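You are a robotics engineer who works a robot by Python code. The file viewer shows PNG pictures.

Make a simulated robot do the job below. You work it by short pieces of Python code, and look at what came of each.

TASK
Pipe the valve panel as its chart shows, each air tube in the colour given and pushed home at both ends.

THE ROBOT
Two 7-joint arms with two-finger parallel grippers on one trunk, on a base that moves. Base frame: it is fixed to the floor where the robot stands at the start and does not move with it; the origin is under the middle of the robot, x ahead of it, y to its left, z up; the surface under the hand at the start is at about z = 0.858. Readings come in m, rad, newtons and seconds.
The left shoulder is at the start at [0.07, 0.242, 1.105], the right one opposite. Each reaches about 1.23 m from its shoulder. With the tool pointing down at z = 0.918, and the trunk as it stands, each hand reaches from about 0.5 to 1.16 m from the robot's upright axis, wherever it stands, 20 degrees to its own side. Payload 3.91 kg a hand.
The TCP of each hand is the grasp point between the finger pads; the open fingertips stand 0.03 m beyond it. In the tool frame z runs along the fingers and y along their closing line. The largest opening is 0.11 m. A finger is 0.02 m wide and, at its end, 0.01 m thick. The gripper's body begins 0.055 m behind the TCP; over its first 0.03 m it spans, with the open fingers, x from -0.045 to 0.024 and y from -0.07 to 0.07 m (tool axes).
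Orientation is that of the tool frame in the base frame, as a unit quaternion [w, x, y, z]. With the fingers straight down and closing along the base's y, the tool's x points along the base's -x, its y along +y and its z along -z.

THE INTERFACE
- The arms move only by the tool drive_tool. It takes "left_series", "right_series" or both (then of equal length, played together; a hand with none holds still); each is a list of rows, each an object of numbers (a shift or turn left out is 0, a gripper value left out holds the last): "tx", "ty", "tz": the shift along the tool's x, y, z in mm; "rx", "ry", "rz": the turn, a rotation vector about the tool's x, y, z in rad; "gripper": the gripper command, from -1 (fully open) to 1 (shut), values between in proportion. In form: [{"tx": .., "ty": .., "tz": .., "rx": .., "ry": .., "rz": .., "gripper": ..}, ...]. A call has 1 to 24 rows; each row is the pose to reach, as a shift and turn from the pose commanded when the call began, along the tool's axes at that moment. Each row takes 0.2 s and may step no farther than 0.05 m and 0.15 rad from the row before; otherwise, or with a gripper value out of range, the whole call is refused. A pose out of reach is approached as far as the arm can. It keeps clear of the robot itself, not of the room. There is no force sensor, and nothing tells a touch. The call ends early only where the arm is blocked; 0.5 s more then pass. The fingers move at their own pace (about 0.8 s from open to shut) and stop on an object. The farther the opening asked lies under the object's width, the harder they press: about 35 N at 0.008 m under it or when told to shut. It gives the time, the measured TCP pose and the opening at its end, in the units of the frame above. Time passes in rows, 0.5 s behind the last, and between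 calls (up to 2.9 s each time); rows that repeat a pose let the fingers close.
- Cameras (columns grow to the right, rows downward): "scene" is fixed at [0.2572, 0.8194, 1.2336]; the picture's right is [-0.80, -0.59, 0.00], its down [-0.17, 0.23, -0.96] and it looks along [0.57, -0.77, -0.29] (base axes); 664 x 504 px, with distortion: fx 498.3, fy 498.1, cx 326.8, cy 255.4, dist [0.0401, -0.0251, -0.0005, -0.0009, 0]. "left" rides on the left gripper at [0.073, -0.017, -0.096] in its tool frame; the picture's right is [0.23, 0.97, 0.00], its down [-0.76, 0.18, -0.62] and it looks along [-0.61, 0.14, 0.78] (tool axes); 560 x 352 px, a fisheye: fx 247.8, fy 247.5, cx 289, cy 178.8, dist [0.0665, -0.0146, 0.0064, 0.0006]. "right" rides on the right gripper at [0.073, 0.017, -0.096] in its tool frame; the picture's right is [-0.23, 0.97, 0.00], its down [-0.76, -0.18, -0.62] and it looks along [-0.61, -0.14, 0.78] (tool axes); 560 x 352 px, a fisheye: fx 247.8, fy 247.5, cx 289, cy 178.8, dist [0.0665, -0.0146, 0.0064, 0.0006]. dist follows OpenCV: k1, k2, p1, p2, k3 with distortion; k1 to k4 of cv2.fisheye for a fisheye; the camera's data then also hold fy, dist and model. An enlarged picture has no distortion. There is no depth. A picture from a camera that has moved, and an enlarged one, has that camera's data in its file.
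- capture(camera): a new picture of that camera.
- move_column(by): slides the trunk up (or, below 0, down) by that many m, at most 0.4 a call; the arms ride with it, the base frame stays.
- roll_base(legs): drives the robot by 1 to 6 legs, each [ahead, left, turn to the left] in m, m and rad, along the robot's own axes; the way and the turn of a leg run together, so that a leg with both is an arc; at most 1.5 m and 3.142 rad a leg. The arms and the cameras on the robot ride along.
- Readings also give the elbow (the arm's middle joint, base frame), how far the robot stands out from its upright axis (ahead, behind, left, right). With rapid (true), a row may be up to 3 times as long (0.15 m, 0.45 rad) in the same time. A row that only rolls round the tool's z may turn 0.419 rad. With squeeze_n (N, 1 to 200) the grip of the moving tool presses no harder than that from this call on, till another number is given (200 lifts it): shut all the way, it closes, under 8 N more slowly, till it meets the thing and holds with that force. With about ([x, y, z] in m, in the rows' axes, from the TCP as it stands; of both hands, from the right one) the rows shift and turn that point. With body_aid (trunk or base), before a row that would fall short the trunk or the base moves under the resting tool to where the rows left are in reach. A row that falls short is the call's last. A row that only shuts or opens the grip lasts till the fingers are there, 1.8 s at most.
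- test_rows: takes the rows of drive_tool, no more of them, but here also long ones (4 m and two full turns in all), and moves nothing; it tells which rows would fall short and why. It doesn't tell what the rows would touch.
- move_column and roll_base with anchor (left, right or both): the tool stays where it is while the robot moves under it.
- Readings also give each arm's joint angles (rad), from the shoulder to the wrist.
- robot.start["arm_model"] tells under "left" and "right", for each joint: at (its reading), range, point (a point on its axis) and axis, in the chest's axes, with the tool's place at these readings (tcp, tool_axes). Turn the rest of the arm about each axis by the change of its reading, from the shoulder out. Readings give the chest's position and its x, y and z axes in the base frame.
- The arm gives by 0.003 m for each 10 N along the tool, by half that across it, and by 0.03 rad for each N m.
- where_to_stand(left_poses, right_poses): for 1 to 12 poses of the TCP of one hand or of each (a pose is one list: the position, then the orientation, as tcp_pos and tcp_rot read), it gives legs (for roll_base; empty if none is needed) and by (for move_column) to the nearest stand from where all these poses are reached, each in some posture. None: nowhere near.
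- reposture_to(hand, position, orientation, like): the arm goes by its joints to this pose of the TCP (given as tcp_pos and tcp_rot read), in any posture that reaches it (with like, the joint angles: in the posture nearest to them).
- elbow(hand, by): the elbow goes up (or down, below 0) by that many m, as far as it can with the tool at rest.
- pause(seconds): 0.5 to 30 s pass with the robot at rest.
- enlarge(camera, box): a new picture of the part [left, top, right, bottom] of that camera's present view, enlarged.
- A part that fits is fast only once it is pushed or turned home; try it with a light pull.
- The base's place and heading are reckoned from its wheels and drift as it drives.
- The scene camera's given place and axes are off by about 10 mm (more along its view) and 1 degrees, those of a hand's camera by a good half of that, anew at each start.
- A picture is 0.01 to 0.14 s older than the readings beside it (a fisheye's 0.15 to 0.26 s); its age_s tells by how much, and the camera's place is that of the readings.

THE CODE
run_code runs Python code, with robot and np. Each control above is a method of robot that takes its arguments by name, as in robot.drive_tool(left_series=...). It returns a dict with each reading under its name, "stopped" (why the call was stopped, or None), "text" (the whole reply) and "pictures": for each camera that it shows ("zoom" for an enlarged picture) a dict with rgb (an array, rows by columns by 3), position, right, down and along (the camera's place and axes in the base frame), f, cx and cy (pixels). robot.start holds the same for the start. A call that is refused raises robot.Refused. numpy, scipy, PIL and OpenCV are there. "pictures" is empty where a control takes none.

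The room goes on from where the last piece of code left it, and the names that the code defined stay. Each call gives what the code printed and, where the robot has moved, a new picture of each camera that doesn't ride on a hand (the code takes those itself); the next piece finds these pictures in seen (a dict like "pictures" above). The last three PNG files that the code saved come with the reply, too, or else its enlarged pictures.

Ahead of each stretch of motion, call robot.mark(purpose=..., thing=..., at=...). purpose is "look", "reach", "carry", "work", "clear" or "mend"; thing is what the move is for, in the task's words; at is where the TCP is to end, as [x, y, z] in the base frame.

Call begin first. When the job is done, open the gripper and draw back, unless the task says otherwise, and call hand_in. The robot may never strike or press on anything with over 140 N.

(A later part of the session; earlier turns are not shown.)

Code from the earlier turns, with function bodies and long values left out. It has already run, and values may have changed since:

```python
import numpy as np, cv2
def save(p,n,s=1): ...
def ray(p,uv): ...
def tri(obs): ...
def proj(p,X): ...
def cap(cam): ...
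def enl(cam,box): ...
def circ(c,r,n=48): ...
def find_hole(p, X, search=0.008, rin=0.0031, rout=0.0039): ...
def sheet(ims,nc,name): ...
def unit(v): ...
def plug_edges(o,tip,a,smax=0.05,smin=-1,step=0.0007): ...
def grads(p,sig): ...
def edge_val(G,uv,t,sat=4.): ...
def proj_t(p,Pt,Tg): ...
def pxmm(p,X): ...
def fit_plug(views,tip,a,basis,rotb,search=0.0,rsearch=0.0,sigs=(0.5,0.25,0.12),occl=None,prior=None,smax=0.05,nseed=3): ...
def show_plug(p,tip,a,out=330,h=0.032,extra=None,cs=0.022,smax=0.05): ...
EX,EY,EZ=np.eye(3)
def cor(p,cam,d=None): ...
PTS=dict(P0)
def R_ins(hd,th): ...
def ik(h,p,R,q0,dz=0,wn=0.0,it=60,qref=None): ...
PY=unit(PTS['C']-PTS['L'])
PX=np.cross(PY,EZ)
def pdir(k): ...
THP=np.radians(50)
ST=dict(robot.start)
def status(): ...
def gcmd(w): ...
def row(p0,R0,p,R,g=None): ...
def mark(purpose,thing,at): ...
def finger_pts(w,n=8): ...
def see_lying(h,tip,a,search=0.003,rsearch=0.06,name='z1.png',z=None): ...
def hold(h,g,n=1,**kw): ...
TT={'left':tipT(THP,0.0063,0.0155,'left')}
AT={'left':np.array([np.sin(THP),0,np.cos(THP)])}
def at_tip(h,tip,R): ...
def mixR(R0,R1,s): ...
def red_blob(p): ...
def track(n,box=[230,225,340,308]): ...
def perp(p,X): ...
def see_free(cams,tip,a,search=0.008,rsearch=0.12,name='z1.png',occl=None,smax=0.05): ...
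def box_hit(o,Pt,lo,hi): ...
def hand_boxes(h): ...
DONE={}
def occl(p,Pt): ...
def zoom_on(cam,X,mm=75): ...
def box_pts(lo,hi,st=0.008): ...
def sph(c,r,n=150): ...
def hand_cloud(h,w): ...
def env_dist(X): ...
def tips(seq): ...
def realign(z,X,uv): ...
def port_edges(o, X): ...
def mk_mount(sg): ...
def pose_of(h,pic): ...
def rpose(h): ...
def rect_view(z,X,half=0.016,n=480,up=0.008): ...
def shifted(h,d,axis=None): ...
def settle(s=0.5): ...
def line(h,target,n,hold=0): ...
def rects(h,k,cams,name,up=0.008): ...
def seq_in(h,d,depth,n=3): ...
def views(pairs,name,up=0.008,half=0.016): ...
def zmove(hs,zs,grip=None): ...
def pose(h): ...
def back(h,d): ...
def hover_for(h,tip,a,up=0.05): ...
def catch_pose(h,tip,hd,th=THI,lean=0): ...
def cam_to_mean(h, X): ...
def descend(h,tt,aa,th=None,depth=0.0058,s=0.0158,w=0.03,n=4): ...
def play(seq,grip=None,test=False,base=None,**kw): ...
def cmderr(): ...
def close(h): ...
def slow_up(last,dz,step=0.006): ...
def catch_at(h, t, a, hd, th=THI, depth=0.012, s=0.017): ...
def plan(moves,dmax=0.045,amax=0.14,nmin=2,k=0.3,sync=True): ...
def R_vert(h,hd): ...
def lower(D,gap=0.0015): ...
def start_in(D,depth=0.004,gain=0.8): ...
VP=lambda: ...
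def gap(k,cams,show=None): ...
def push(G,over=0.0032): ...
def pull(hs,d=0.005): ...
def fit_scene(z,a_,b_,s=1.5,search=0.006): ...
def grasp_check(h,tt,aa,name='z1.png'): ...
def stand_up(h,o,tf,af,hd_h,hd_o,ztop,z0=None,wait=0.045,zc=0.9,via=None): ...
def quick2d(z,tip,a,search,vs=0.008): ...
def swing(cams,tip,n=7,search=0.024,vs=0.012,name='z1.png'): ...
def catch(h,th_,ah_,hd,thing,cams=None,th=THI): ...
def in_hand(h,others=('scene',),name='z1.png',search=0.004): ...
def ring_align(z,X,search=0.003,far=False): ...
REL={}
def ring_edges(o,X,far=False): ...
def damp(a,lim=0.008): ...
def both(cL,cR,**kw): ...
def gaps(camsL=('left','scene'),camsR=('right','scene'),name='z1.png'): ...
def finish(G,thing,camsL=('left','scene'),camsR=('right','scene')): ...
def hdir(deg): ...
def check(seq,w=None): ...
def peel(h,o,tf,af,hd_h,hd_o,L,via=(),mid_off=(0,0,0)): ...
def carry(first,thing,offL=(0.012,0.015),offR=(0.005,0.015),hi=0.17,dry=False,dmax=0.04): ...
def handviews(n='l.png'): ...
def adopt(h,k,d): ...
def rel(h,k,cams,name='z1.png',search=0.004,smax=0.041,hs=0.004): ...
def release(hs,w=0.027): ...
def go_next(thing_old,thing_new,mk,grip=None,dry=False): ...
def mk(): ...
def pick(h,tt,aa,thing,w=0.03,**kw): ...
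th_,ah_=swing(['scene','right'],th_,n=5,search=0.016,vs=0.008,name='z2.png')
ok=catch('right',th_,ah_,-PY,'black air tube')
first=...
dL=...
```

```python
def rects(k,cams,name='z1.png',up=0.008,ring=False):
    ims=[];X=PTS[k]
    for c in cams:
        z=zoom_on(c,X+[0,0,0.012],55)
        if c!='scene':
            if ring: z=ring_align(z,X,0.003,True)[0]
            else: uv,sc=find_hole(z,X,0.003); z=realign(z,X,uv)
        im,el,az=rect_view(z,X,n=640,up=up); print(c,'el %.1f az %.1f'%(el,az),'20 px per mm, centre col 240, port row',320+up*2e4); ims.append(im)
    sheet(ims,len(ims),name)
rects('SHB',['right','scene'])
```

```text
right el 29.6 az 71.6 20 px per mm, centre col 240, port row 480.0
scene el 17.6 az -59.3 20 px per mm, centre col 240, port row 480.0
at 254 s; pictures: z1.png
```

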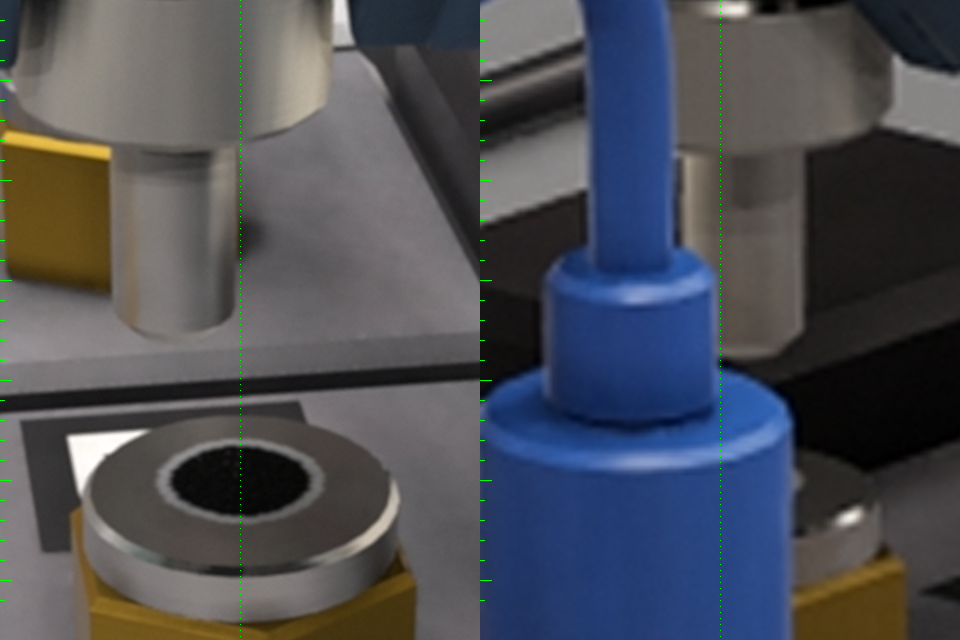

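```python
import warnings; warnings.filterwarnings('ignore')
dR=np.array([-0.00276,0.0023,0.0082])
mark('carry','black air tube',pose('right')[0]-dR)
lower({'left':(dL,None),'right':(dR,None)},gap=0.002)
(dL,aL),(dR,aR)=both(['left','scene'],['right','scene'],hs=0.003,search=0.003)
rects('SHB',['right','scene'],'z2.png')
```

```text
left/H hole 0.81 [-1.4 -0.5] ring 0.72 [-1.2 -0.7] plug 0.51 shift [-0.3  1.2] 
  scene/H hole 0.79 [-0. -0.] ring 0.73 [-0.1  0. ] plug 0.71 shift [-0.2  1.4] 
left H tip-port mm [-0.46 -0.38  1.91] res [0.02 0.1 ] | joint [-0.51 -0.29  1.84] axis [-0.002  0.008] | pred [-0.5 -0.7  3.2] views 2
  right/SHB hole 0.81 [ 0.1 -0.6] ring 0.64 [ 0.1 -0.9] plug 0.52 shift [ 0.4 -1.1] 
  scene/SHB hole 0.22 [-0.5  0.1] ring 0.58 [-0.1  0.5] plug 0.77 shift [-0.7 -1.1] 
right SHB tip-port mm [0.79 0.24 1.47] res [0.04 0.16] | joint [1.   0.48 1.32] axis [-0.002  0.001] | pred [ 0.3 -0.1  0.5] views 2
right el 26.9 az 73.3 20 px per mm, centre col 240, port row 480.0
scene el 17.6 az -59.3 20 px per mm, centre col 240, port row 480.0
at 256 s; pictures: scene, z1.png, z2.png
```

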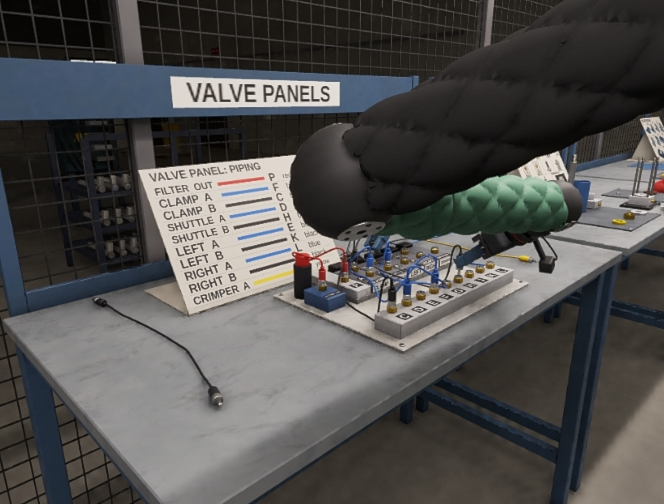

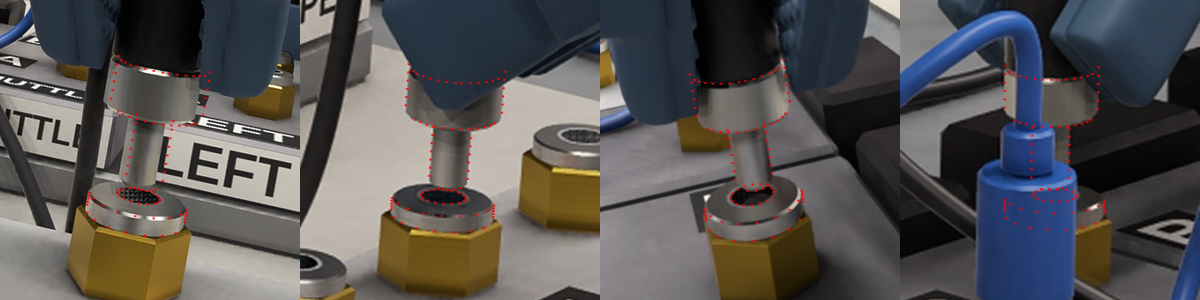

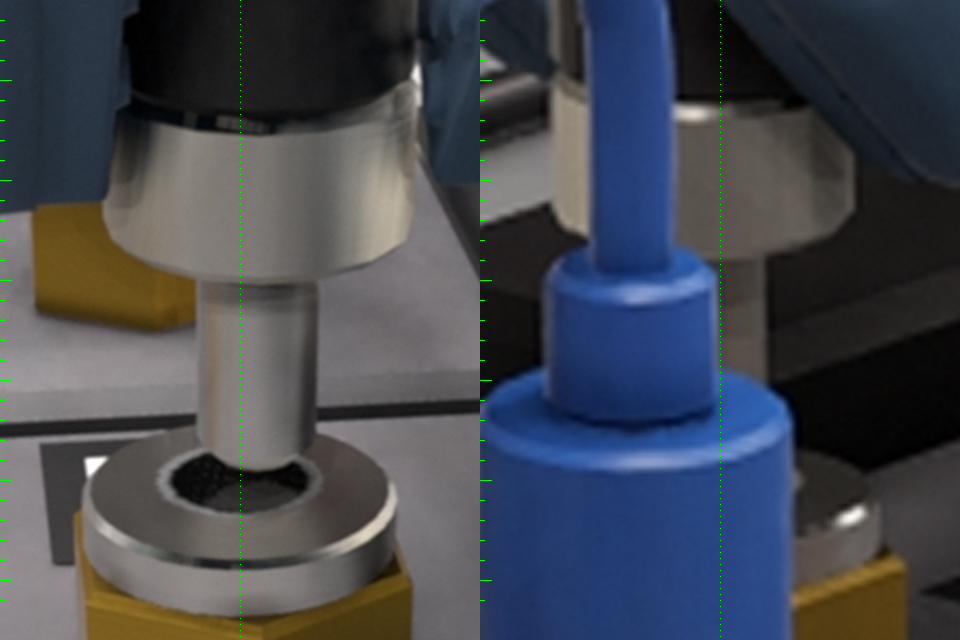

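```python
rects('H',['left','scene'],'z2.png')
```

```text
left el 17.9 az -3.8 20 px per mm, centre col 240, port row 480.0
scene el 18.9 az -69.5 20 px per mm, centre col 240, port row 480.0
at 256 s; pictures: z2.png
```

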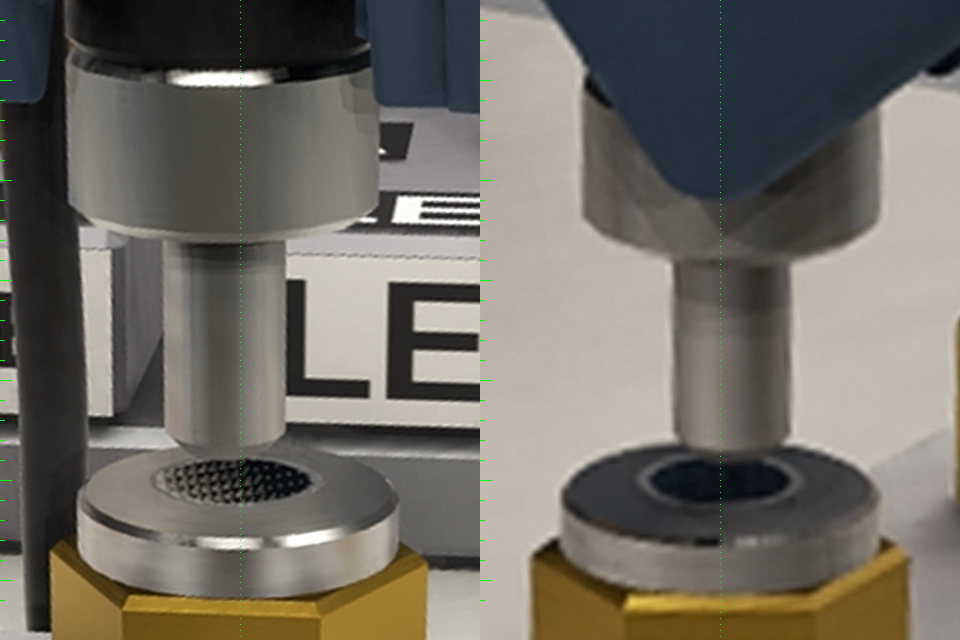

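```python
def side_scan(z,t,a,rng=0.0018):
    e1,e2,w=perp(z,t); Pt,Tg=plug_edges(z['position'],t,a,0.0195,0.0015,step=0.0004); m=(np.abs(Tg@a)>0.99)&occl(z,Pt); Pt,Tg=Pt[m],Tg[m]
    if len(Pt)<12: return t,0
    G=grads(z,max(0.8,round(0.13*pxmm(z,t),1))); uv,tg=proj_t(z,Pt,Tg); ds=np.arange(-rng,rng,0.00005); best=(-1,0)
    for dw in(-0.012,-0.006,0,0.006,0.012):
        s=1+dw/np.linalg.norm(t-z['position']); ax=t+np.outer((Pt-t)@a,a); P2=ax+(Pt-ax)*s
        UV=proj(z,(P2[None]+ds[:,None,None]*e1).reshape(-1,3)).reshape(len(ds),-1,2)
        sc=edge_val(G,UV,tg[None],2.5).mean(1)-0.15*abs(dw); i=sc.argmax()
        if sc[i]>best[0]: best=(sc[i],ds[i])
    return t+best[1]*e1,best[0]
def rel(h,k,cams,name='z1.png',search=0.004,smax=0.041,hs=0.004):
    p,R=pose(h); tip=p+R@TT[h]; a=R@AT[h]; X=PTS[k]; Z=[];ob=[];ALL=[]
    for c in cams:
        c,ref=c if isinstance(c,tuple) else (c,k)
        z=zoom_on(c,X+[0,0,0.02],75); hs_=hs if c!='scene' else 0.0006
        Xr=PTS[ref]; zz=z if ref==k else zoom_on(c,Xr,50)
        uv,sc=find_hole(zz,Xr,hs_); off=(uv-proj(zz,Xr)[0])/pxmm(zz,Xr)
        zr,s0,offr=ring_align(zz,Xr,hs_,ref not in DONE)
        use_hole=ref not in DONE and (sc>0.55 and np.linalg.norm(off-offr)<0.7 or sc>0.8)
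        za=realign(zz,Xr,uv) if use_hole else (zr if c!='scene' else zz)
        z=dict(z); z.update({q:za[q] for q in('right','down','along')}); e1,e2,w=perp(z,tip)
        t,aa,s2=fit_plug([z],tip,a,[e1,e2],[],search=search,occl=occl,nseed=1,smax=0.021,sigs=(0.3,0.15))
        t1,s3=side_scan(z,t,aa); dd=(t1-t)@e1*1e3
        t,aa,s2=fit_plug([z],t1,a,[e2],[],occl=occl,smax=0.021,sigs=(0.3,0.15))
        good=(use_hole or s0>0.42 or c=='scene') and s2>0.42
        print('  %s/%s hole %.2f %s ring %.2f %s plug %.2f side %.2f (%.1f) shift %s %s'%(c,ref,sc,np.round(off,1),s0,np.round(offr,1),s2,s3,dd,np.round([(t-tip)@e1*1e3,(t-tip)@e2*1e3],1),'' if good else 'DROPPED'))
        ALL.append(z)
        if good: Z.append(z); ob.append((z,proj(z,t-0.008*aa)[0]))
    A=np.zeros((3,3));b=np.zeros(3)
    for z,uv in ob:
        d=ray(z,uv)[0]; e1,e2,w=perp(z,tip); M=(np.outer(e1,e1)+0.3*np.outer(e2,e2))/(0.1 if z['cam']==h else 0.2)**2
        q=z['position']+d*((tip-z['position'])@w)/(d@w); A+=M; b+=M@q
    A+=np.eye(3)/2.5**2; b+=(tip-0.008*a)/2.5**2
    t=np.linalg.solve(A,b)+0.008*a; res=[np.linalg.norm(np.cross(ray(z,uv)[0],t-0.008*a-z['position']))*1e3 for z,uv in ob]
    t2,aa,sc=fit_plug(Z,t,a,[EX,EY,EZ],[EX,EY],sigs=(0.2,0.1),occl=occl,smax=smax)
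    print(h,k,'tip-port mm',np.round((t-X)*1e3,2),'res',np.round(res,2),'| joint',np.round((t2-X)*1e3,2),'axis',np.round(aa[:2],3),'| pred',np.round((tip-X)*1e3,1),'views',len(ob))
    ims=[]
    for z in ALL:
        im=show_plug(z,t,a,300,h=0.02,cs=0.004,smax=0.021,extra=np.vstack([circ(X,0.0035,16),ring_edges(z['position'],X)[0][::3]])); ims.append(im if z['cam']=='scene' else im[::-1,::-1])
    REL[h]=dict(ims=ims,n=len(ob),res=max(res))
    if name: sheet(ims,len(ims),name)
    return t-X,aa
(dL,aL),(dR,aR)=both(['left','scene'],['right','scene'],hs=0.003,search=0.003)
dL=np.array([-0.0009,0.0007,0.0019]); dR=np.array([0.0009,0.0002,0.0015])
mark('work','black air tube',pose('right')[0]-[0,0,0.0135])
start_in({'left':dL,'right':dR}); G=gaps(camsR=('right',),name='z3.png'); print(G)
if max(G.values())<0.0102: G=finish(G,'black air tube',camsL=('left',),camsR=('right',))
```

```text
left/H hole 0.81 [-1.4 -0.5] ring 0.72 [-1.2 -0.7] plug 0.62 side 0.73 (-1.2) shift [-1.5  1.1] 
  scene/H hole 0.79 [-0. -0.] ring 0.73 [-0.1  0. ] plug 0.72 side 0.82 (0.0) shift [-0.2  1.5] 
left H tip-port mm [-0.93  0.85  2.33] res [0.1  0.09] | joint [-1.    0.71  2.15] axis [-0.001 -0.014] | pred [-0.5 -0.7  3.2] views 2
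  right/SHB hole 0.80 [ 0.1 -0.6] ring 0.65 [ 0.1 -0.9] plug 0.56 side 0.60 (0.0) shift [ 0.4 -1.1] 
  scene/SHB hole 0.22 [-0.4  0.1] ring 0.58 [-0.1  0.5] plug 0.72 side 0.00 (0.0) shift [-0.7 -1. ] 
right SHB tip-port mm [0.87 0.34 1.64] res [0.21 0.08] | joint [0.96 0.47 1.34] axis [-0.005  0.003] | pred [ 0.3 -0.1  0.5] views 2
H [('left', 9.4, 0.55, 0.74), ('scene', 8.9, 0.62, 0.73)]
SHB [('right', 9.4, 0.49, 0.71)]
{'left': 0.009150000000000005, 'right': 0.009400000000000006}
H [('left', -0.9, 0.76, 0.8)]
SHB [('right', 0.6, 0.61, 0.72)]
H [('left', -0.9, 0.62, 0.75)]
SHB [('right', 0.6, 0.6, 0.72)]
at 260 s; pictures: scene, z3.png, z1.png, z2.png
```

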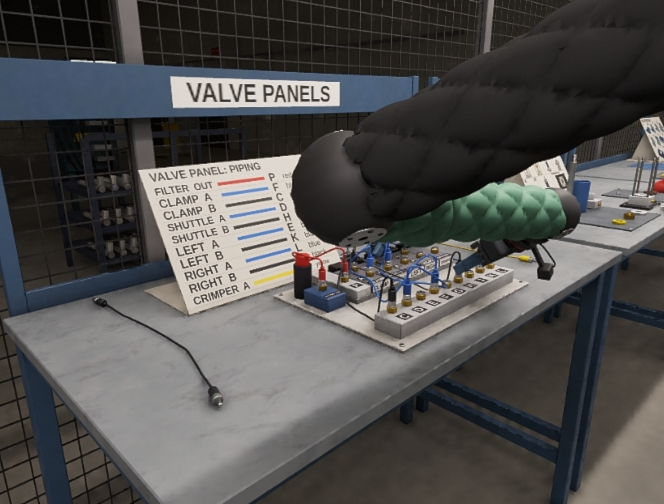

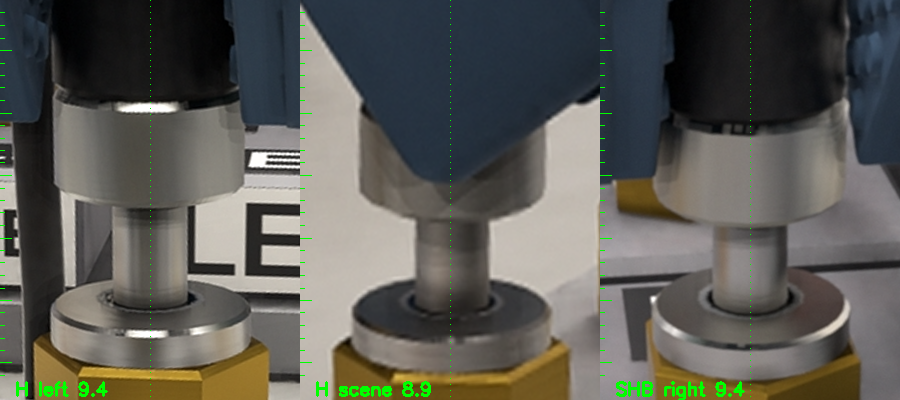

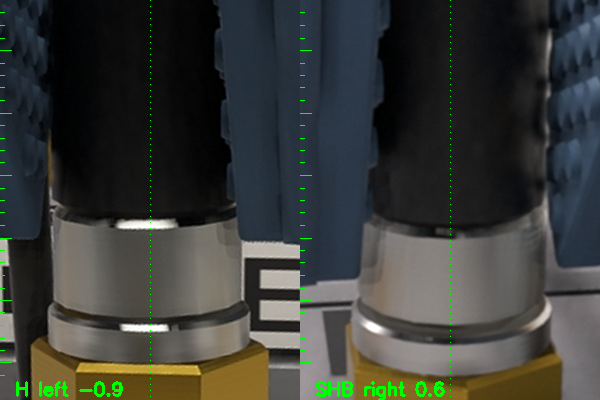

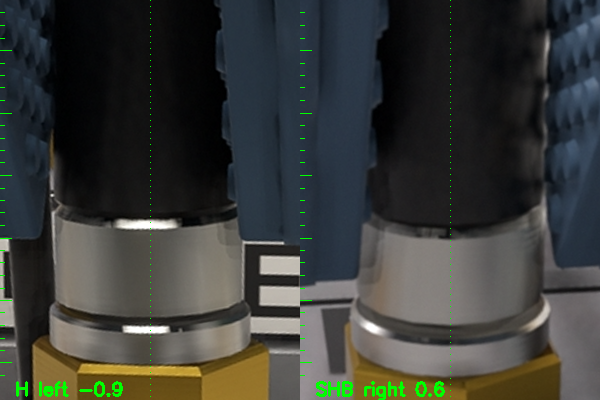

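```python
DONE.update(H='black',SHB='black')
aa=pdir('b3R'); tt=PTS['pl_b3R']+0.022*aa; hv=hover_for('right',tt,aa); print(tt,aa)
def mk():
    bL=back('left',0.08); bR=back('right',0.08); cw=catch_pose('left',[0.55,-0.22,1.02],hdir(35))
    return {'left':[bL,(np.array([0.535,-0.14,1.04]),mixR(bL[1],cw[1],0.3)),cw],'right':[bR,(np.array([0.81,-0.42,1.05]),mixR(bR[1],hv[1],0.45)),hv]}
go_next('black air tube',('blue air tube','right'),mk,dry=True)
```

```text
[ 0.8217 -0.7176  0.8569] [-0.1235 -0.9924  0.    ]
n 21 {'lblocks': (0.016, 0), 'lports': (0.004, 1), 'rblocks': (0.011, 0), 'rports': (0.003, 2), 'hands': (0.125, 0), 'arms': (0.174, 0)} end elbows {'left': array([0.55, 0.38, 1.17]), 'right': array([ 0.4 , -0.67,  1.29])}
every row is in reach
at 260 s; pictures: scene
```

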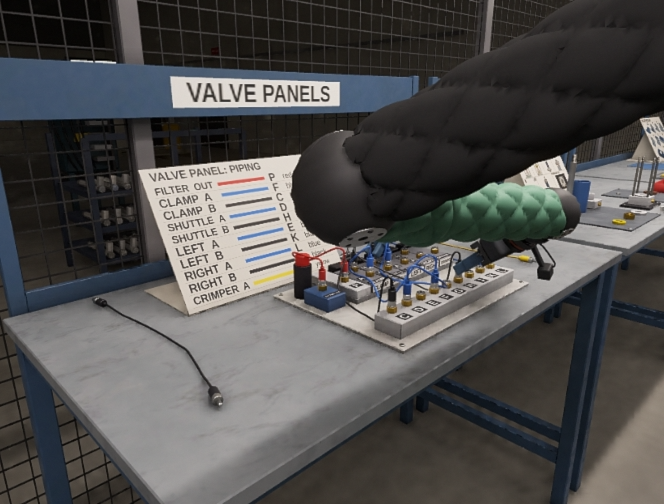

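```python
if go_next('black air tube',('blue air tube','right'),mk,grip={'left':{10:gcmd(0.06)},'right':{8:gcmd(0.032)}}):
    tt,aa=see_lying('right',tt,aa,search=0.005,rsearch=0.12)
    save(enl('scene',[330,215,540,360]),'z2.png'); save(cap('right'),'r.png',1.5)
```

```text
spring {'left': array([-2. , -0.6,  3.6]), 'right': array([-1.1,  0.8,  1.2])} 0.0276 0.0267
n 21 {'lblocks': (0.02, 0), 'lports': (0.004, 0), 'rblocks': (0.012, 0), 'rports': (0.002, 2), 'hands': (0.124, 0), 'arms': (0.173, 0)} end elbows {'left': array([0.54, 0.38, 1.18]), 'right': array([ 0.4 , -0.66,  1.29])}
every row is in reach
left [ 0.5401 -0.2069  1.063 ] [ 0.355  0.351  0.854 -0.147] w 0.0594 q [ 1.32  0.3  -1.8   2.19  0.41 -1.21  1.35] el [0.58 0.37 1.27]
right [ 0.8269 -0.6779  0.9312] [-0.258 -0.621  0.705 -0.226] w 0.0319 q [ 1.43  0.93 -2.    1.27  1.03 -1.42 -0.88] el [ 0.42 -0.66  1.34]
t 266.3 chest [0.0134, -0.0053, 1.4059]
plug [ 0.8204 -0.7205  0.8572] [-0.152  -0.9884  0.    ] score 0.54 free z [ 0.8205 -0.7207  0.8559] 0.55
at 266 s; pictures: scene, z1.png, z2.png, r.png
```

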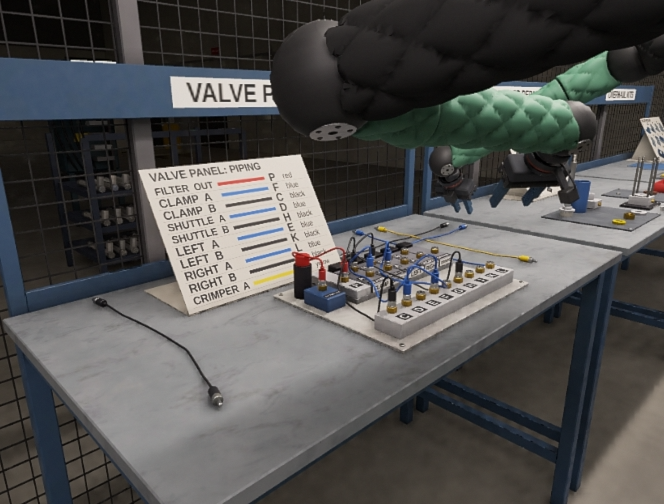

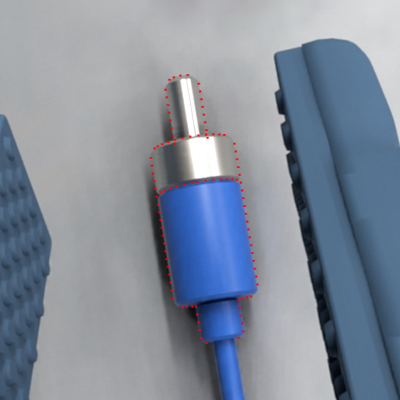

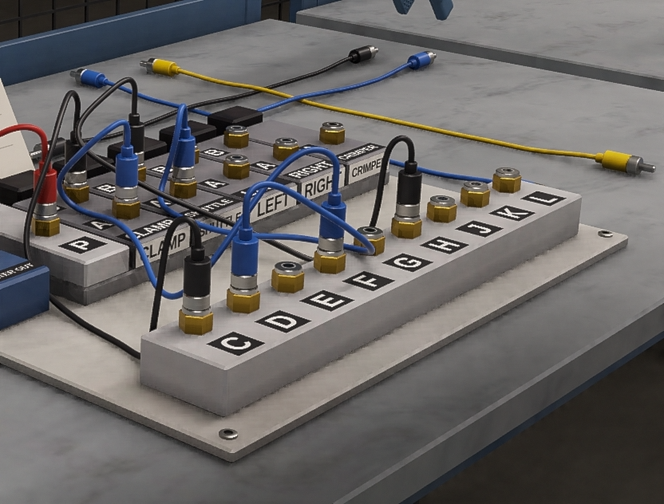

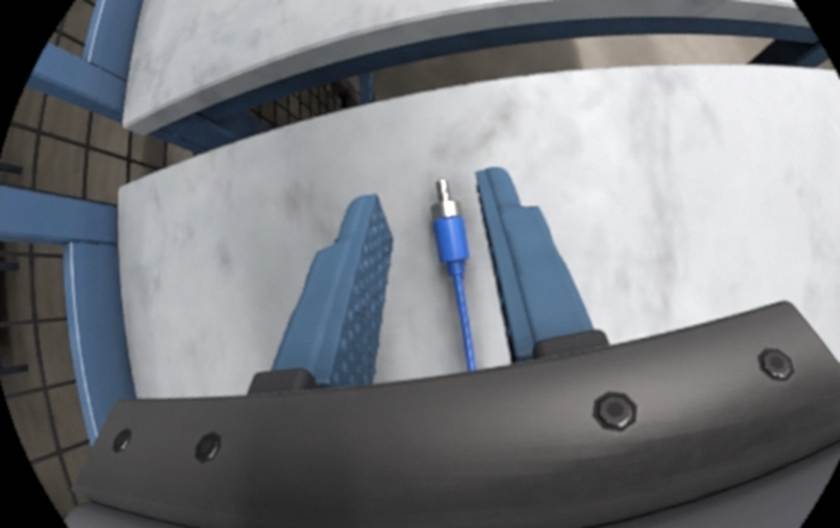

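```python
ok=pick('right',tt,aa,'blue air tube',s=0.016)
p,R=pose('right'); Rv_=R_ins(-PY,THP)
w=[(p+[-0.002,-0.012,0.04],R),at_tip('right',[0.79,-0.79,1.04],mixR(R,Rv_,0.4)),at_tip('right',[0.68,-0.76,1.15],mixR(R,Rv_,0.85)),at_tip('right',[0.52,-0.63,1.17],Rv_)]
seq=plan({'right':w},dmax=0.034); check(seq); t=play(seq,test=True); print(t)
if ok and 'every row' in t:
    mark('carry','blue air tube',w[-1][0]); play(seq); settle(); status()
    z5=cor(enl('scene',[400,195,570,324]),'scene'); save(z5,'z2.png',1.5); save(cap('left'),'l.png',1.5)
```

```text
plug minus wanted: along -0.3 side 2.0 up -2.7 score 0.57 c1 z 0.8526
correct [-0.0019  0.0006 -0.0019]
plug minus wanted: along -1.3 side -3.5 up -1.2 score 0.53 c1 z 0.8510
width 0.0138
n 30 {'rtable': (-0.001, 0), 'hands': (0.375, 29), 'arms': (0.316, 0)} end elbows {'left': array([0.53, 0.38, 1.16]), 'right': array([-0.  , -0.79,  1.42])}
every row is in reach
left [ 0.5416 -0.2061  1.063 ] [ 0.356  0.351  0.854 -0.146] w 0.0594 q [ 1.32  0.3  -1.8   2.19  0.42 -1.2   1.35] el [0.58 0.37 1.27]
right [ 0.5158 -0.6553  1.2095] [ 0.324 -0.586  0.691  0.27 ] w 0.0138 q [ 1.51  1.8  -1.65  1.84  2.43 -1.31 -1.54] el [-0.01 -0.78  1.4 ]
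t 277.5 chest [0.0095, -0.0072, 1.4037]
at 278 s; pictures: scene, z1.png, z2.png, l.png
```

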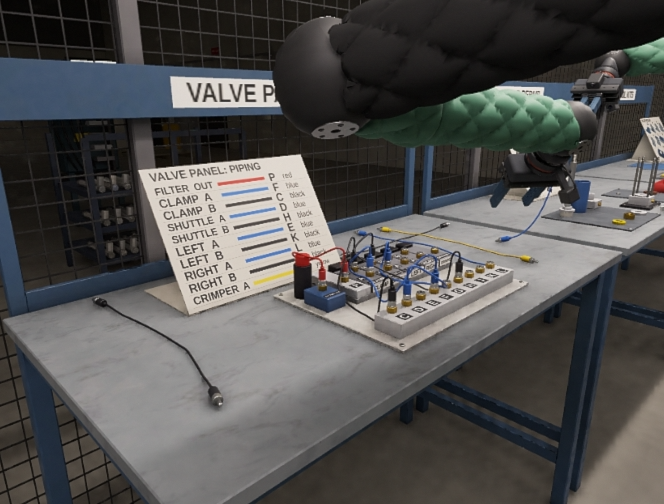

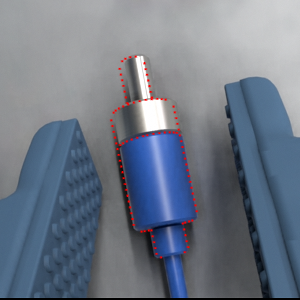

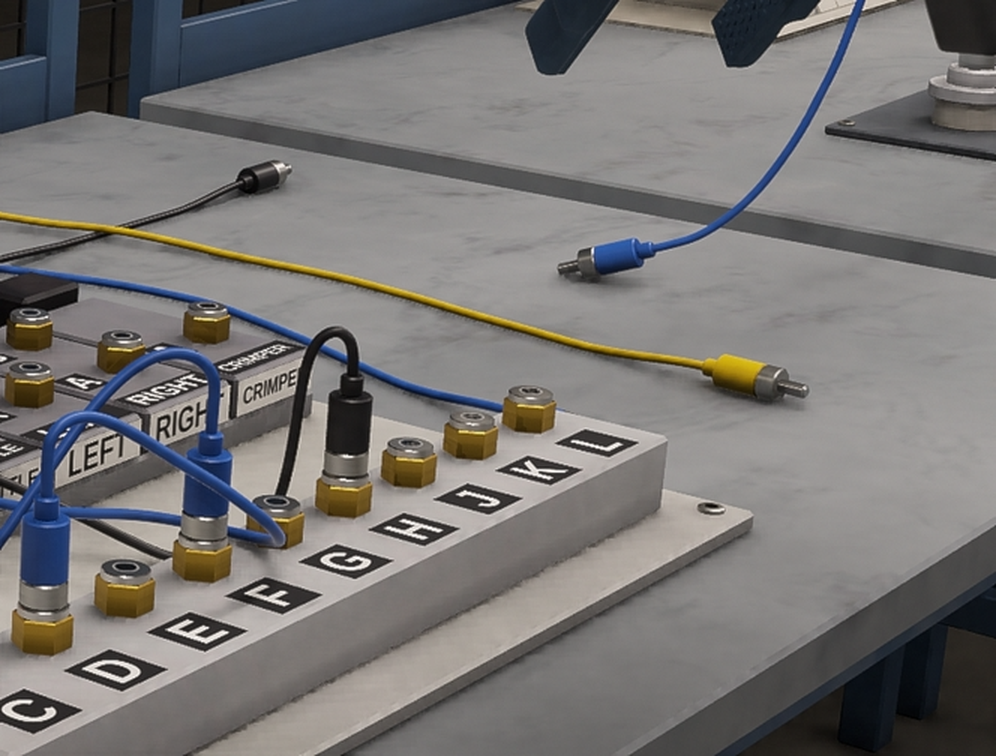

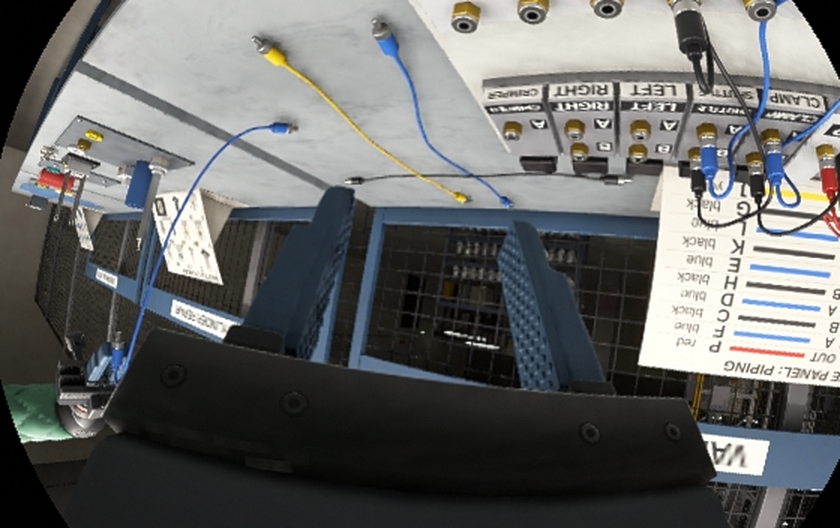

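```python
lc=cor(cap('left'),'left')
g,res=tri([(z5,(560/1.5,269/1.5)),(lc,(297/1.5,128/1.5))]); g2_,res2=tri([(z5,(655/1.5,248/1.5)),(lc,(270/1.5,127/1.5))]); print(g,res,g2_,res2)
tf,af=see_free(['scene','left'],g,unit(g-g2_),search=0.005,rsearch=0.12)
qL=np.array(ST['left_joint angles'])
for dg in(45,55,65):
    p,R=catch_pose('left',[tf[0],tf[1],0.9],hdir(dg)); q,e,el,m=ik('left',p,R,qL,wn=0.1)
    print(dg,'err %.3f m %.2f'%(e,m),np.round(q,2),np.round(el,2),robot.test_rows(left_series=[row(*pose('left'),p+[0,0.1,0.05],R),row(*pose('left'),p,R)])['text'][:160])
```

```text
[ 0.6938 -0.6115  0.8495] [0.001 0.001] [ 0.6471 -0.6021  0.8704] [0.0002 0.0002]
view scores [np.float64(0.64), np.float64(0.56)] tri res mm [0.2 0.2]
plug [ 0.6952 -0.6132  0.8495] [ 0.9356  0.0016 -0.3531] 0.67
45 err 0.000 m 0.00 [ 1.01 -0.4  -1.54  0.95  0.59 -0.77  0.61] [ 0.48 -0.01  1.15] every row is in reach
55 err 0.000 m 0.02 [ 1.06 -0.38 -1.58  0.93  0.83 -0.68  0.36] [ 0.49 -0.    1.16] every row is in reach
65 err 0.000 m 0.02 [ 1.08 -0.38 -1.59  0.89  1.1  -0.63  0.01] [ 0.5  -0.    1.17] every row is in reach
at 278 s; pictures: scene, z1.png
```

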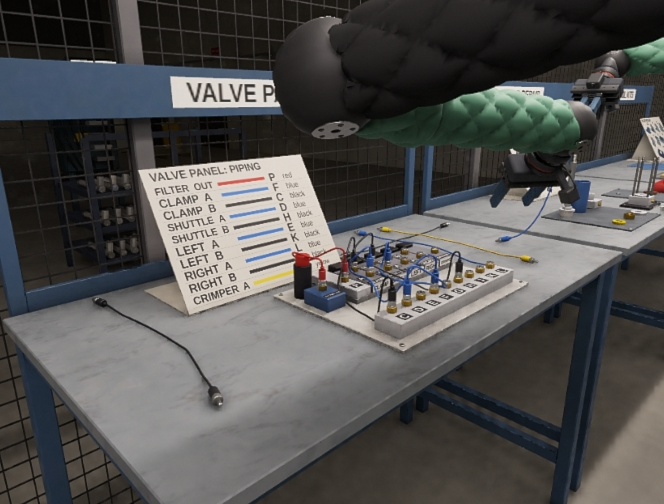

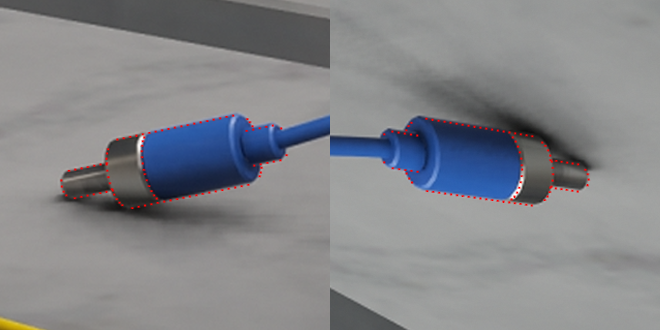

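```python
w=[at_tip('right',[0.535,-0.45,1.178],Rv_)]
seq=plan({'right':w},dmax=0.03); check(seq); t=play(seq,test=True); print(t)
if 'every row' in t:
    mark('carry','blue air tube',w[-1][0]); play(seq); settle()
    z5=cor(enl('scene',[400,195,570,324]),'scene'); save(z5,'z2.png',1.5); save(cap('left'),'l.png',1.5)
```

```text
n 9 {'hands': (0.206, 8), 'arms': (0.278, 8)} end elbows {'left': array([0.56, 0.38, 1.22]), 'right': array([ 0.04, -0.79,  1.4 ])}
every row is in reach
at 281 s; pictures: scene, z2.png, l.png
```

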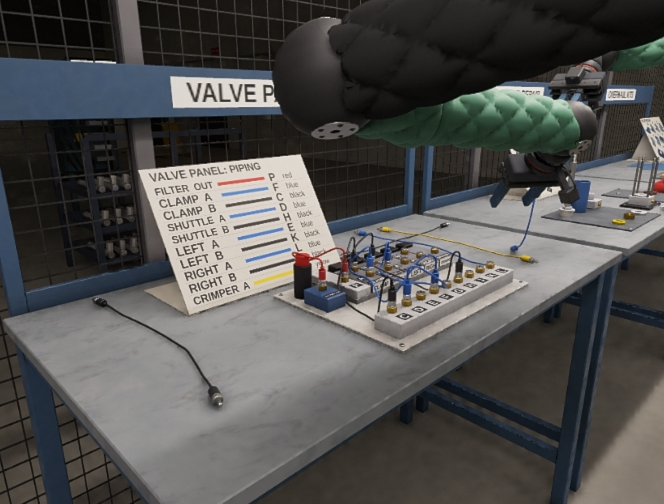

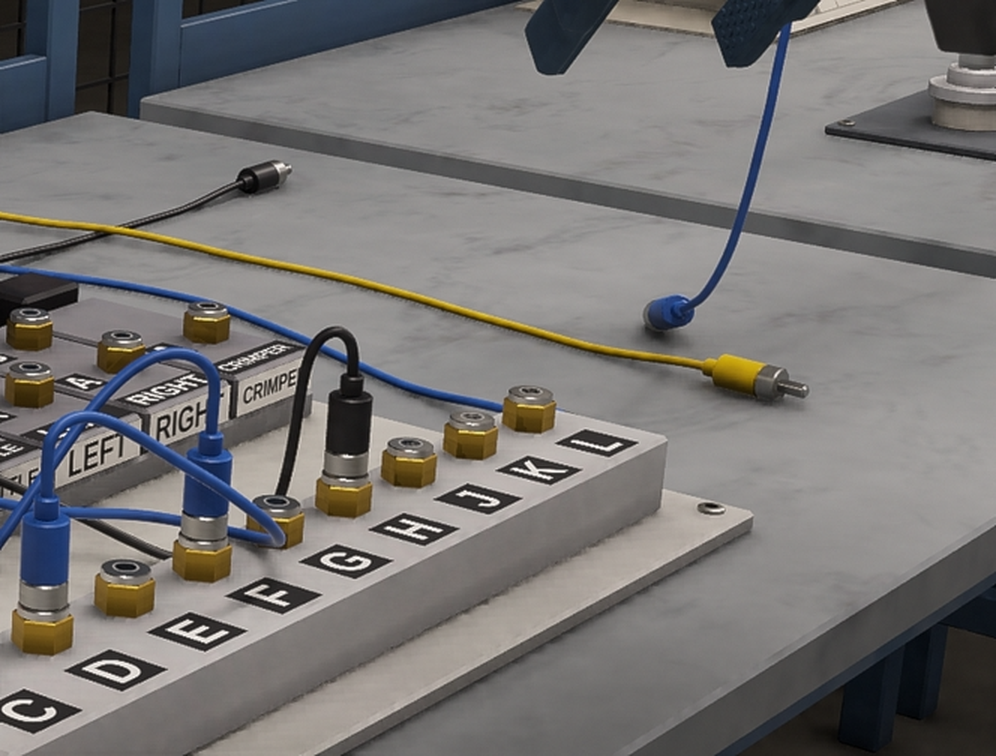

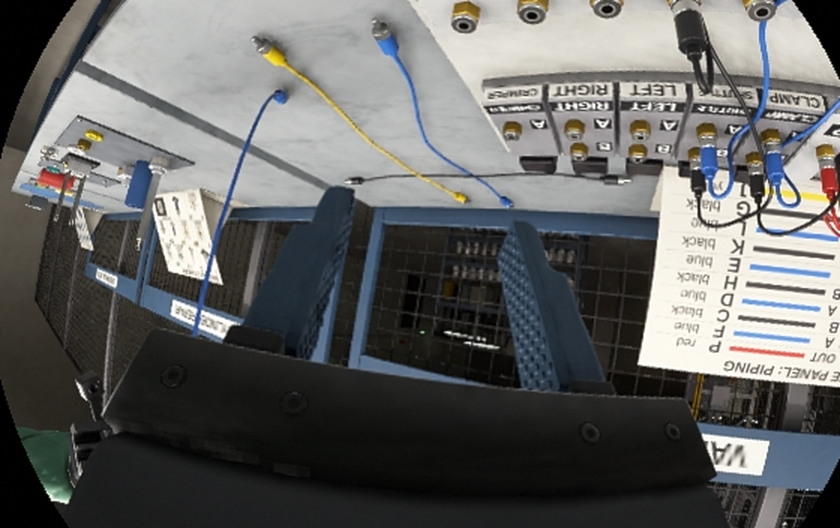

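```python
lc=cor(cap('left'),'left')
c_,res=tri([(z5,(668/1.5,312/1.5)),(lc,(280/1.5,96/1.5))]); a_=unit([0.52,-0.78,-0.37]); print(c_,res)
tf,af=see_free(['scene','left'],c_+0.028*a_,a_,search=0.005,rsearch=0.3)
hdL=hdir(45)
seq,hang=stand_up('right','left',tf,af,-PY,hdL,1.282,z0=1.187,via=[catch_pose('left',[0.56,-0.40,0.99],hdL)]); check(seq); t=play(seq,test=True); print(t,hang)
if 'every row' in t and abs(tf[2]-0.851)<0.006:
    mark('carry','blue air tube',seq['right'][-1][0]); play(seq); status(); settle(2.0)
    th_,ah_=swing(['scene','left'],[hang[0],hang[1],0.9],n=5,name='z2.png')
```

```text
[ 0.6181 -0.532   0.8591] [0.0015 0.0015]
view scores [np.float64(0.62), np.float64(0.61)] tri res mm [0.8 0.8]
plug [ 0.6334 -0.5533  0.8498] [ 0.5301 -0.7714 -0.352 ] 0.60
n 29 {'ljm': (0.248, 11), 'hands': (0.153, 6), 'arms': (0.171, 8)} end elbows {'left': array([0.49, 0.12, 1.09]), 'right': array([ 0.1 , -0.79,  1.4 ])}
every row is in reach [ 0.626  -0.5425  0.8547]
left [ 0.5896 -0.4911  0.9537] [ 0.337  0.424  0.821 -0.179] w 0.0594 q [ 1.23 -0.18 -1.84  1.49  0.51 -0.88  1.14] el [0.56 0.11 1.22]
right [ 0.6205 -0.5861  1.3234] [ 0.319 -0.585  0.694  0.272] w 0.0138 q [ 1.52  1.6  -1.43  1.8   2.4  -1.35 -1.25] el [ 0.09 -0.78  1.41]
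t 287.4 chest [0.0105, -0.0095, 1.4043]
scene lat [-5.3 -5.3 -5.3 -5.2 -5.2] vert [2.5 2.5 2.5 2.4 2.4] sc [0.5 0.5 0.5 0.5 0.5]
left lat [0.5 0.5 0.5 0.5 0.5] vert [0.9 1.  0.9 0.9 0.9] sc [0.54 0.55 0.54 0.55 0.55]
mean tip [ 0.6353 -0.5547  0.8951] [ 0.0444 -0.0614 -0.9971] [0.6 0.6]
at 290 s; pictures: scene, z1.png, z2.png
```

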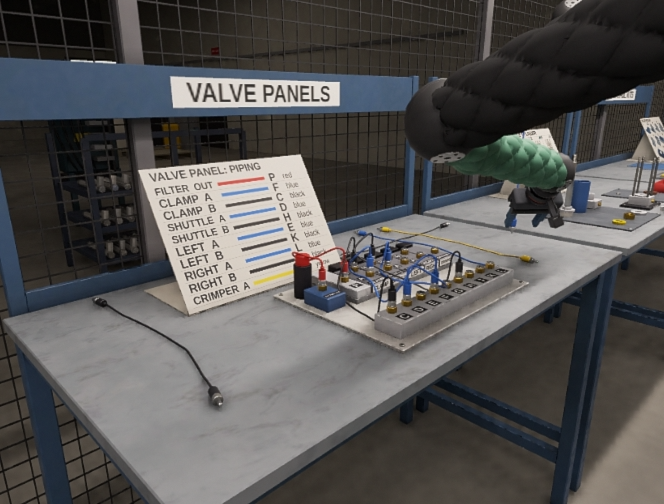

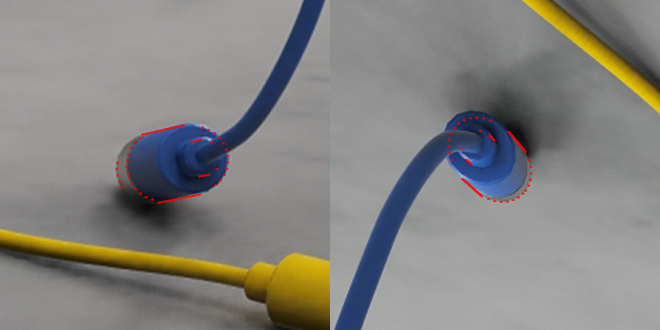

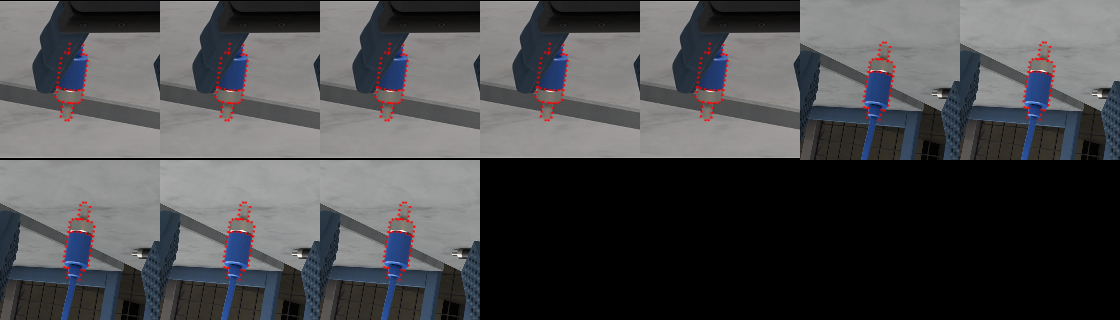

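```python
th_,ah_=see_free(['left','scene'],th_,ah_,search=0.002,rsearch=0,occl=occl)
ok=catch('left',th_,ah_,hdL,'blue air tube')
if ok: in_hand('left',['scene'],'z1.png'); in_hand('right',[],'z2.png')
```

```text
view scores [np.float64(0.54), np.float64(0.67)] tri res mm [0.2 0.2]
plug [ 0.6351 -0.5544  0.8952] [ 0.0421 -0.0691 -0.9967] 0.62
n 5 {'ljm': (0.172, 4), 'hands': (0.23, 4), 'arms': (0.226, 4)} end elbows {'left': array([0.52, 0.07, 1.15]), 'right': array([ 0.1, -0.8,  1.4])}
view scores [np.float64(0.51), np.float64(0.67)] tri res mm [0.1 0.1]
plug [ 0.6354 -0.5551  0.895 ] [ 0.0592 -0.0932 -0.9939] 0.63
off: toward hand -0.0 side -1.2 up -1.0
width 0.014
   scene shift [-0.1  1.3] turn 0.5 0.49
left [19.59 -1.25 43.48] was [19.5 -1.8 43.1] ang 43.5 0.0 0.50
right [16.63 -0.24 44.65] was [15.9 -0.2 44.2] ang 50.0 0.4 0.66
at 293 s; pictures: scene, z3.png, z1.png, z2.png
```

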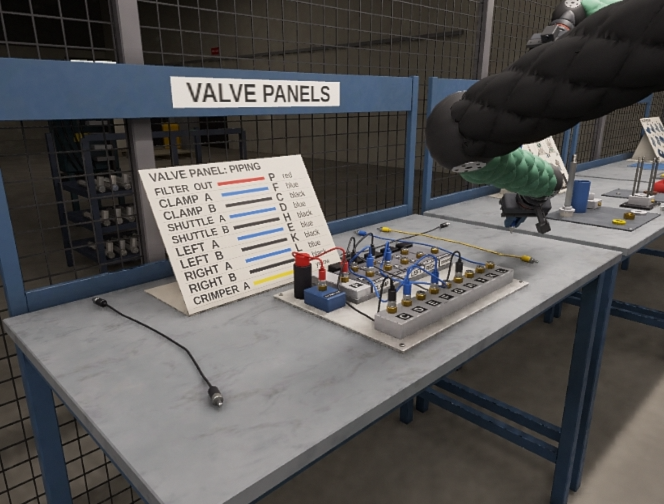

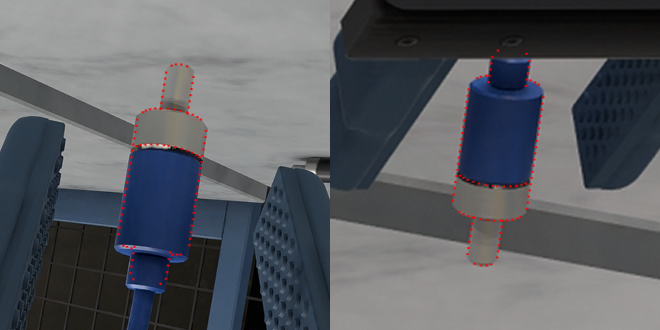

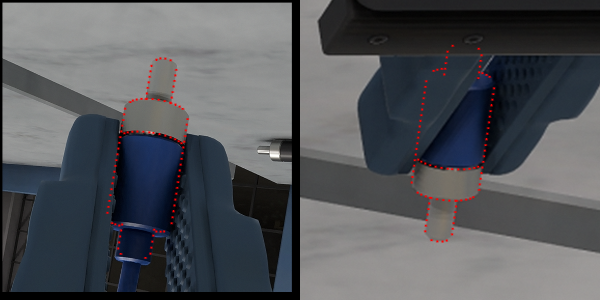

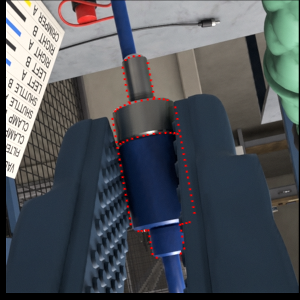

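```python
kL,kR='E','LA'
RR=R_vert('right',-PY); RL=R_vert('left',-PX); R0=pose('left')[1]; E_=PTS['E']
wL=[at_tip('left',[0.60,-0.44,1.0],mixR(R0,RL,0.25)),at_tip('left',[0.57,-0.18,1.07],mixR(R0,RL,0.7)),at_tip('left',E_-0.052*PX+[0,0,0.08],RL),at_tip('left',E_-0.04*PX+[0,0,0.012],RL),at_tip('left',E_+[0,0,0.008],RL),at_tip('left',E_+[0,0,0.0075],RL),at_tip('left',E_+[0,0,0.007],RL)]
wR=[at_tip('right',[0.68,-0.51,1.28],RR),at_tip('right',[0.74,-0.26,1.23],RR),at_tip('right',[0.78,-0.04,1.2],RR),at_tip('right',[0.78,-0.02,1.155],RR),at_tip('right',[0.768,-0.075,1.085],RR),at_tip('right',PTS[kR]+[0,0.008,0.065],RR),at_tip('right',PTS[kR]+[0,0,0.007],RR)]
seq=plan({'left':wL,'right':wR},dmax=0.04); check(seq); tips(seq); t=play(seq,test=True); print(t)
```

```text
n 43 {'lblocks': (0.033, 42), 'lports': (0.015, 30), 'ljm': (0.153, 23), 'rblocks': (0.028, 42), 'rports': (0.021, 42), 'hands': (0.152, 37), 'arms': (0.199, 30)} end elbows {'left': array([0.42, 0.53, 1.11]), 'right': array([ 0.35, -0.65,  1.16])}
boot span [0.387 0.386 0.383 0.378 0.371 0.361 0.349 0.336 0.322 0.31  0.302 0.295 0.286 0.276 0.267 0.259 0.253 0.249 0.248 0.251 0.258 0.267 0.277 0.286
 0.294 0.3   0.31  0.301 0.271 0.243 0.227 0.219 0.216 0.215 0.215 0.213 0.213 0.212 0.213 0.213 0.213 0.213 0.213]
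every row is in reach
at 293 s; pictures: scene
```

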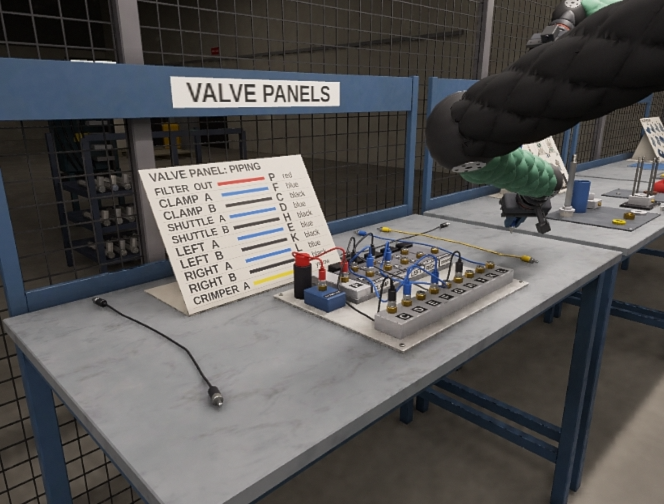

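```python
seq=plan({'left':wL,'right':wR},dmax=0.036); print(len(seq['left']))
mark('carry','blue air tube',wR[-1][0]); play(seq); settle(); status(); handviews()
(dL,aL),(dR,aR)=both(['left','scene','right'],['right','scene','left'],search=0.005)
```

```text
48
left [0.6221 0.0085 0.9551] [ 0.371  0.082  0.925 -0.032] w 0.014 q [ 1.16  0.61 -1.82  2.16  0.22 -1.37  1.64] el [0.49 0.52 1.21]
right [ 0.7548 -0.1903  0.9494] [ 0.325 -0.582  0.695  0.271] w 0.0138 q [ 1.18  0.94 -1.68  1.73  2.08 -0.56 -1.11] el [ 0.39 -0.66  1.27]
t 304.7 chest [0.0135, -0.0021, 1.4042]
  left/E hole 1.20 [-0.3  0.8] ring 0.72 [-0.3  0.6] plug 0.54 side 0.67 (-0.0) shift [-1.1  0.9] 
  scene/E hole 1.04 [-0.1 -0. ] ring 0.74 [-0.1 -0.2] plug 0.58 side 0.69 (-0.0) shift [4.5 0.2] 
  right/E hole 0.49 [0.3 0.7] ring 0.64 [0.3 0.6] plug 0.47 side 0.45 (-0.0) shift [-5.  -1.5] 
left E tip-port mm [-3.41  1.48  9.76] res [0.27 0.21 0.27] | joint [-3.56  1.37  9.56] axis [-0.009 -0.007] | pred [ 2.2 -0.   8.3] views 3
  right/LA hole 1.04 [0.4 0.6] ring 0.63 [0.3 0.6] plug 0.54 side 0.69 (-0.1) shift [ 0.5 -0.7] 
  scene/LA hole 0.74 [-0.1 -0. ] ring 0.54 [-0.2  0.2] plug 0.54 side 0.42 (0.1) shift [-0.1 -1.2] 
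  left/LA hole 0.72 [-0.6  1. ] ring 0.60 [-0.6  1.2] plug 0.62 side 0.65 (0.0) shift [ 0.6 -0.7] 
right LA tip-port mm [ 0.94 -0.22  8.33] res [0.11 0.17 0.5 ] | joint [ 0.79 -0.55  8.06] axis [-0.026 -0.014] | pred [0.6 0.6 7.3] views 3
at 305 s; pictures: scene, l.png, z1.png
```

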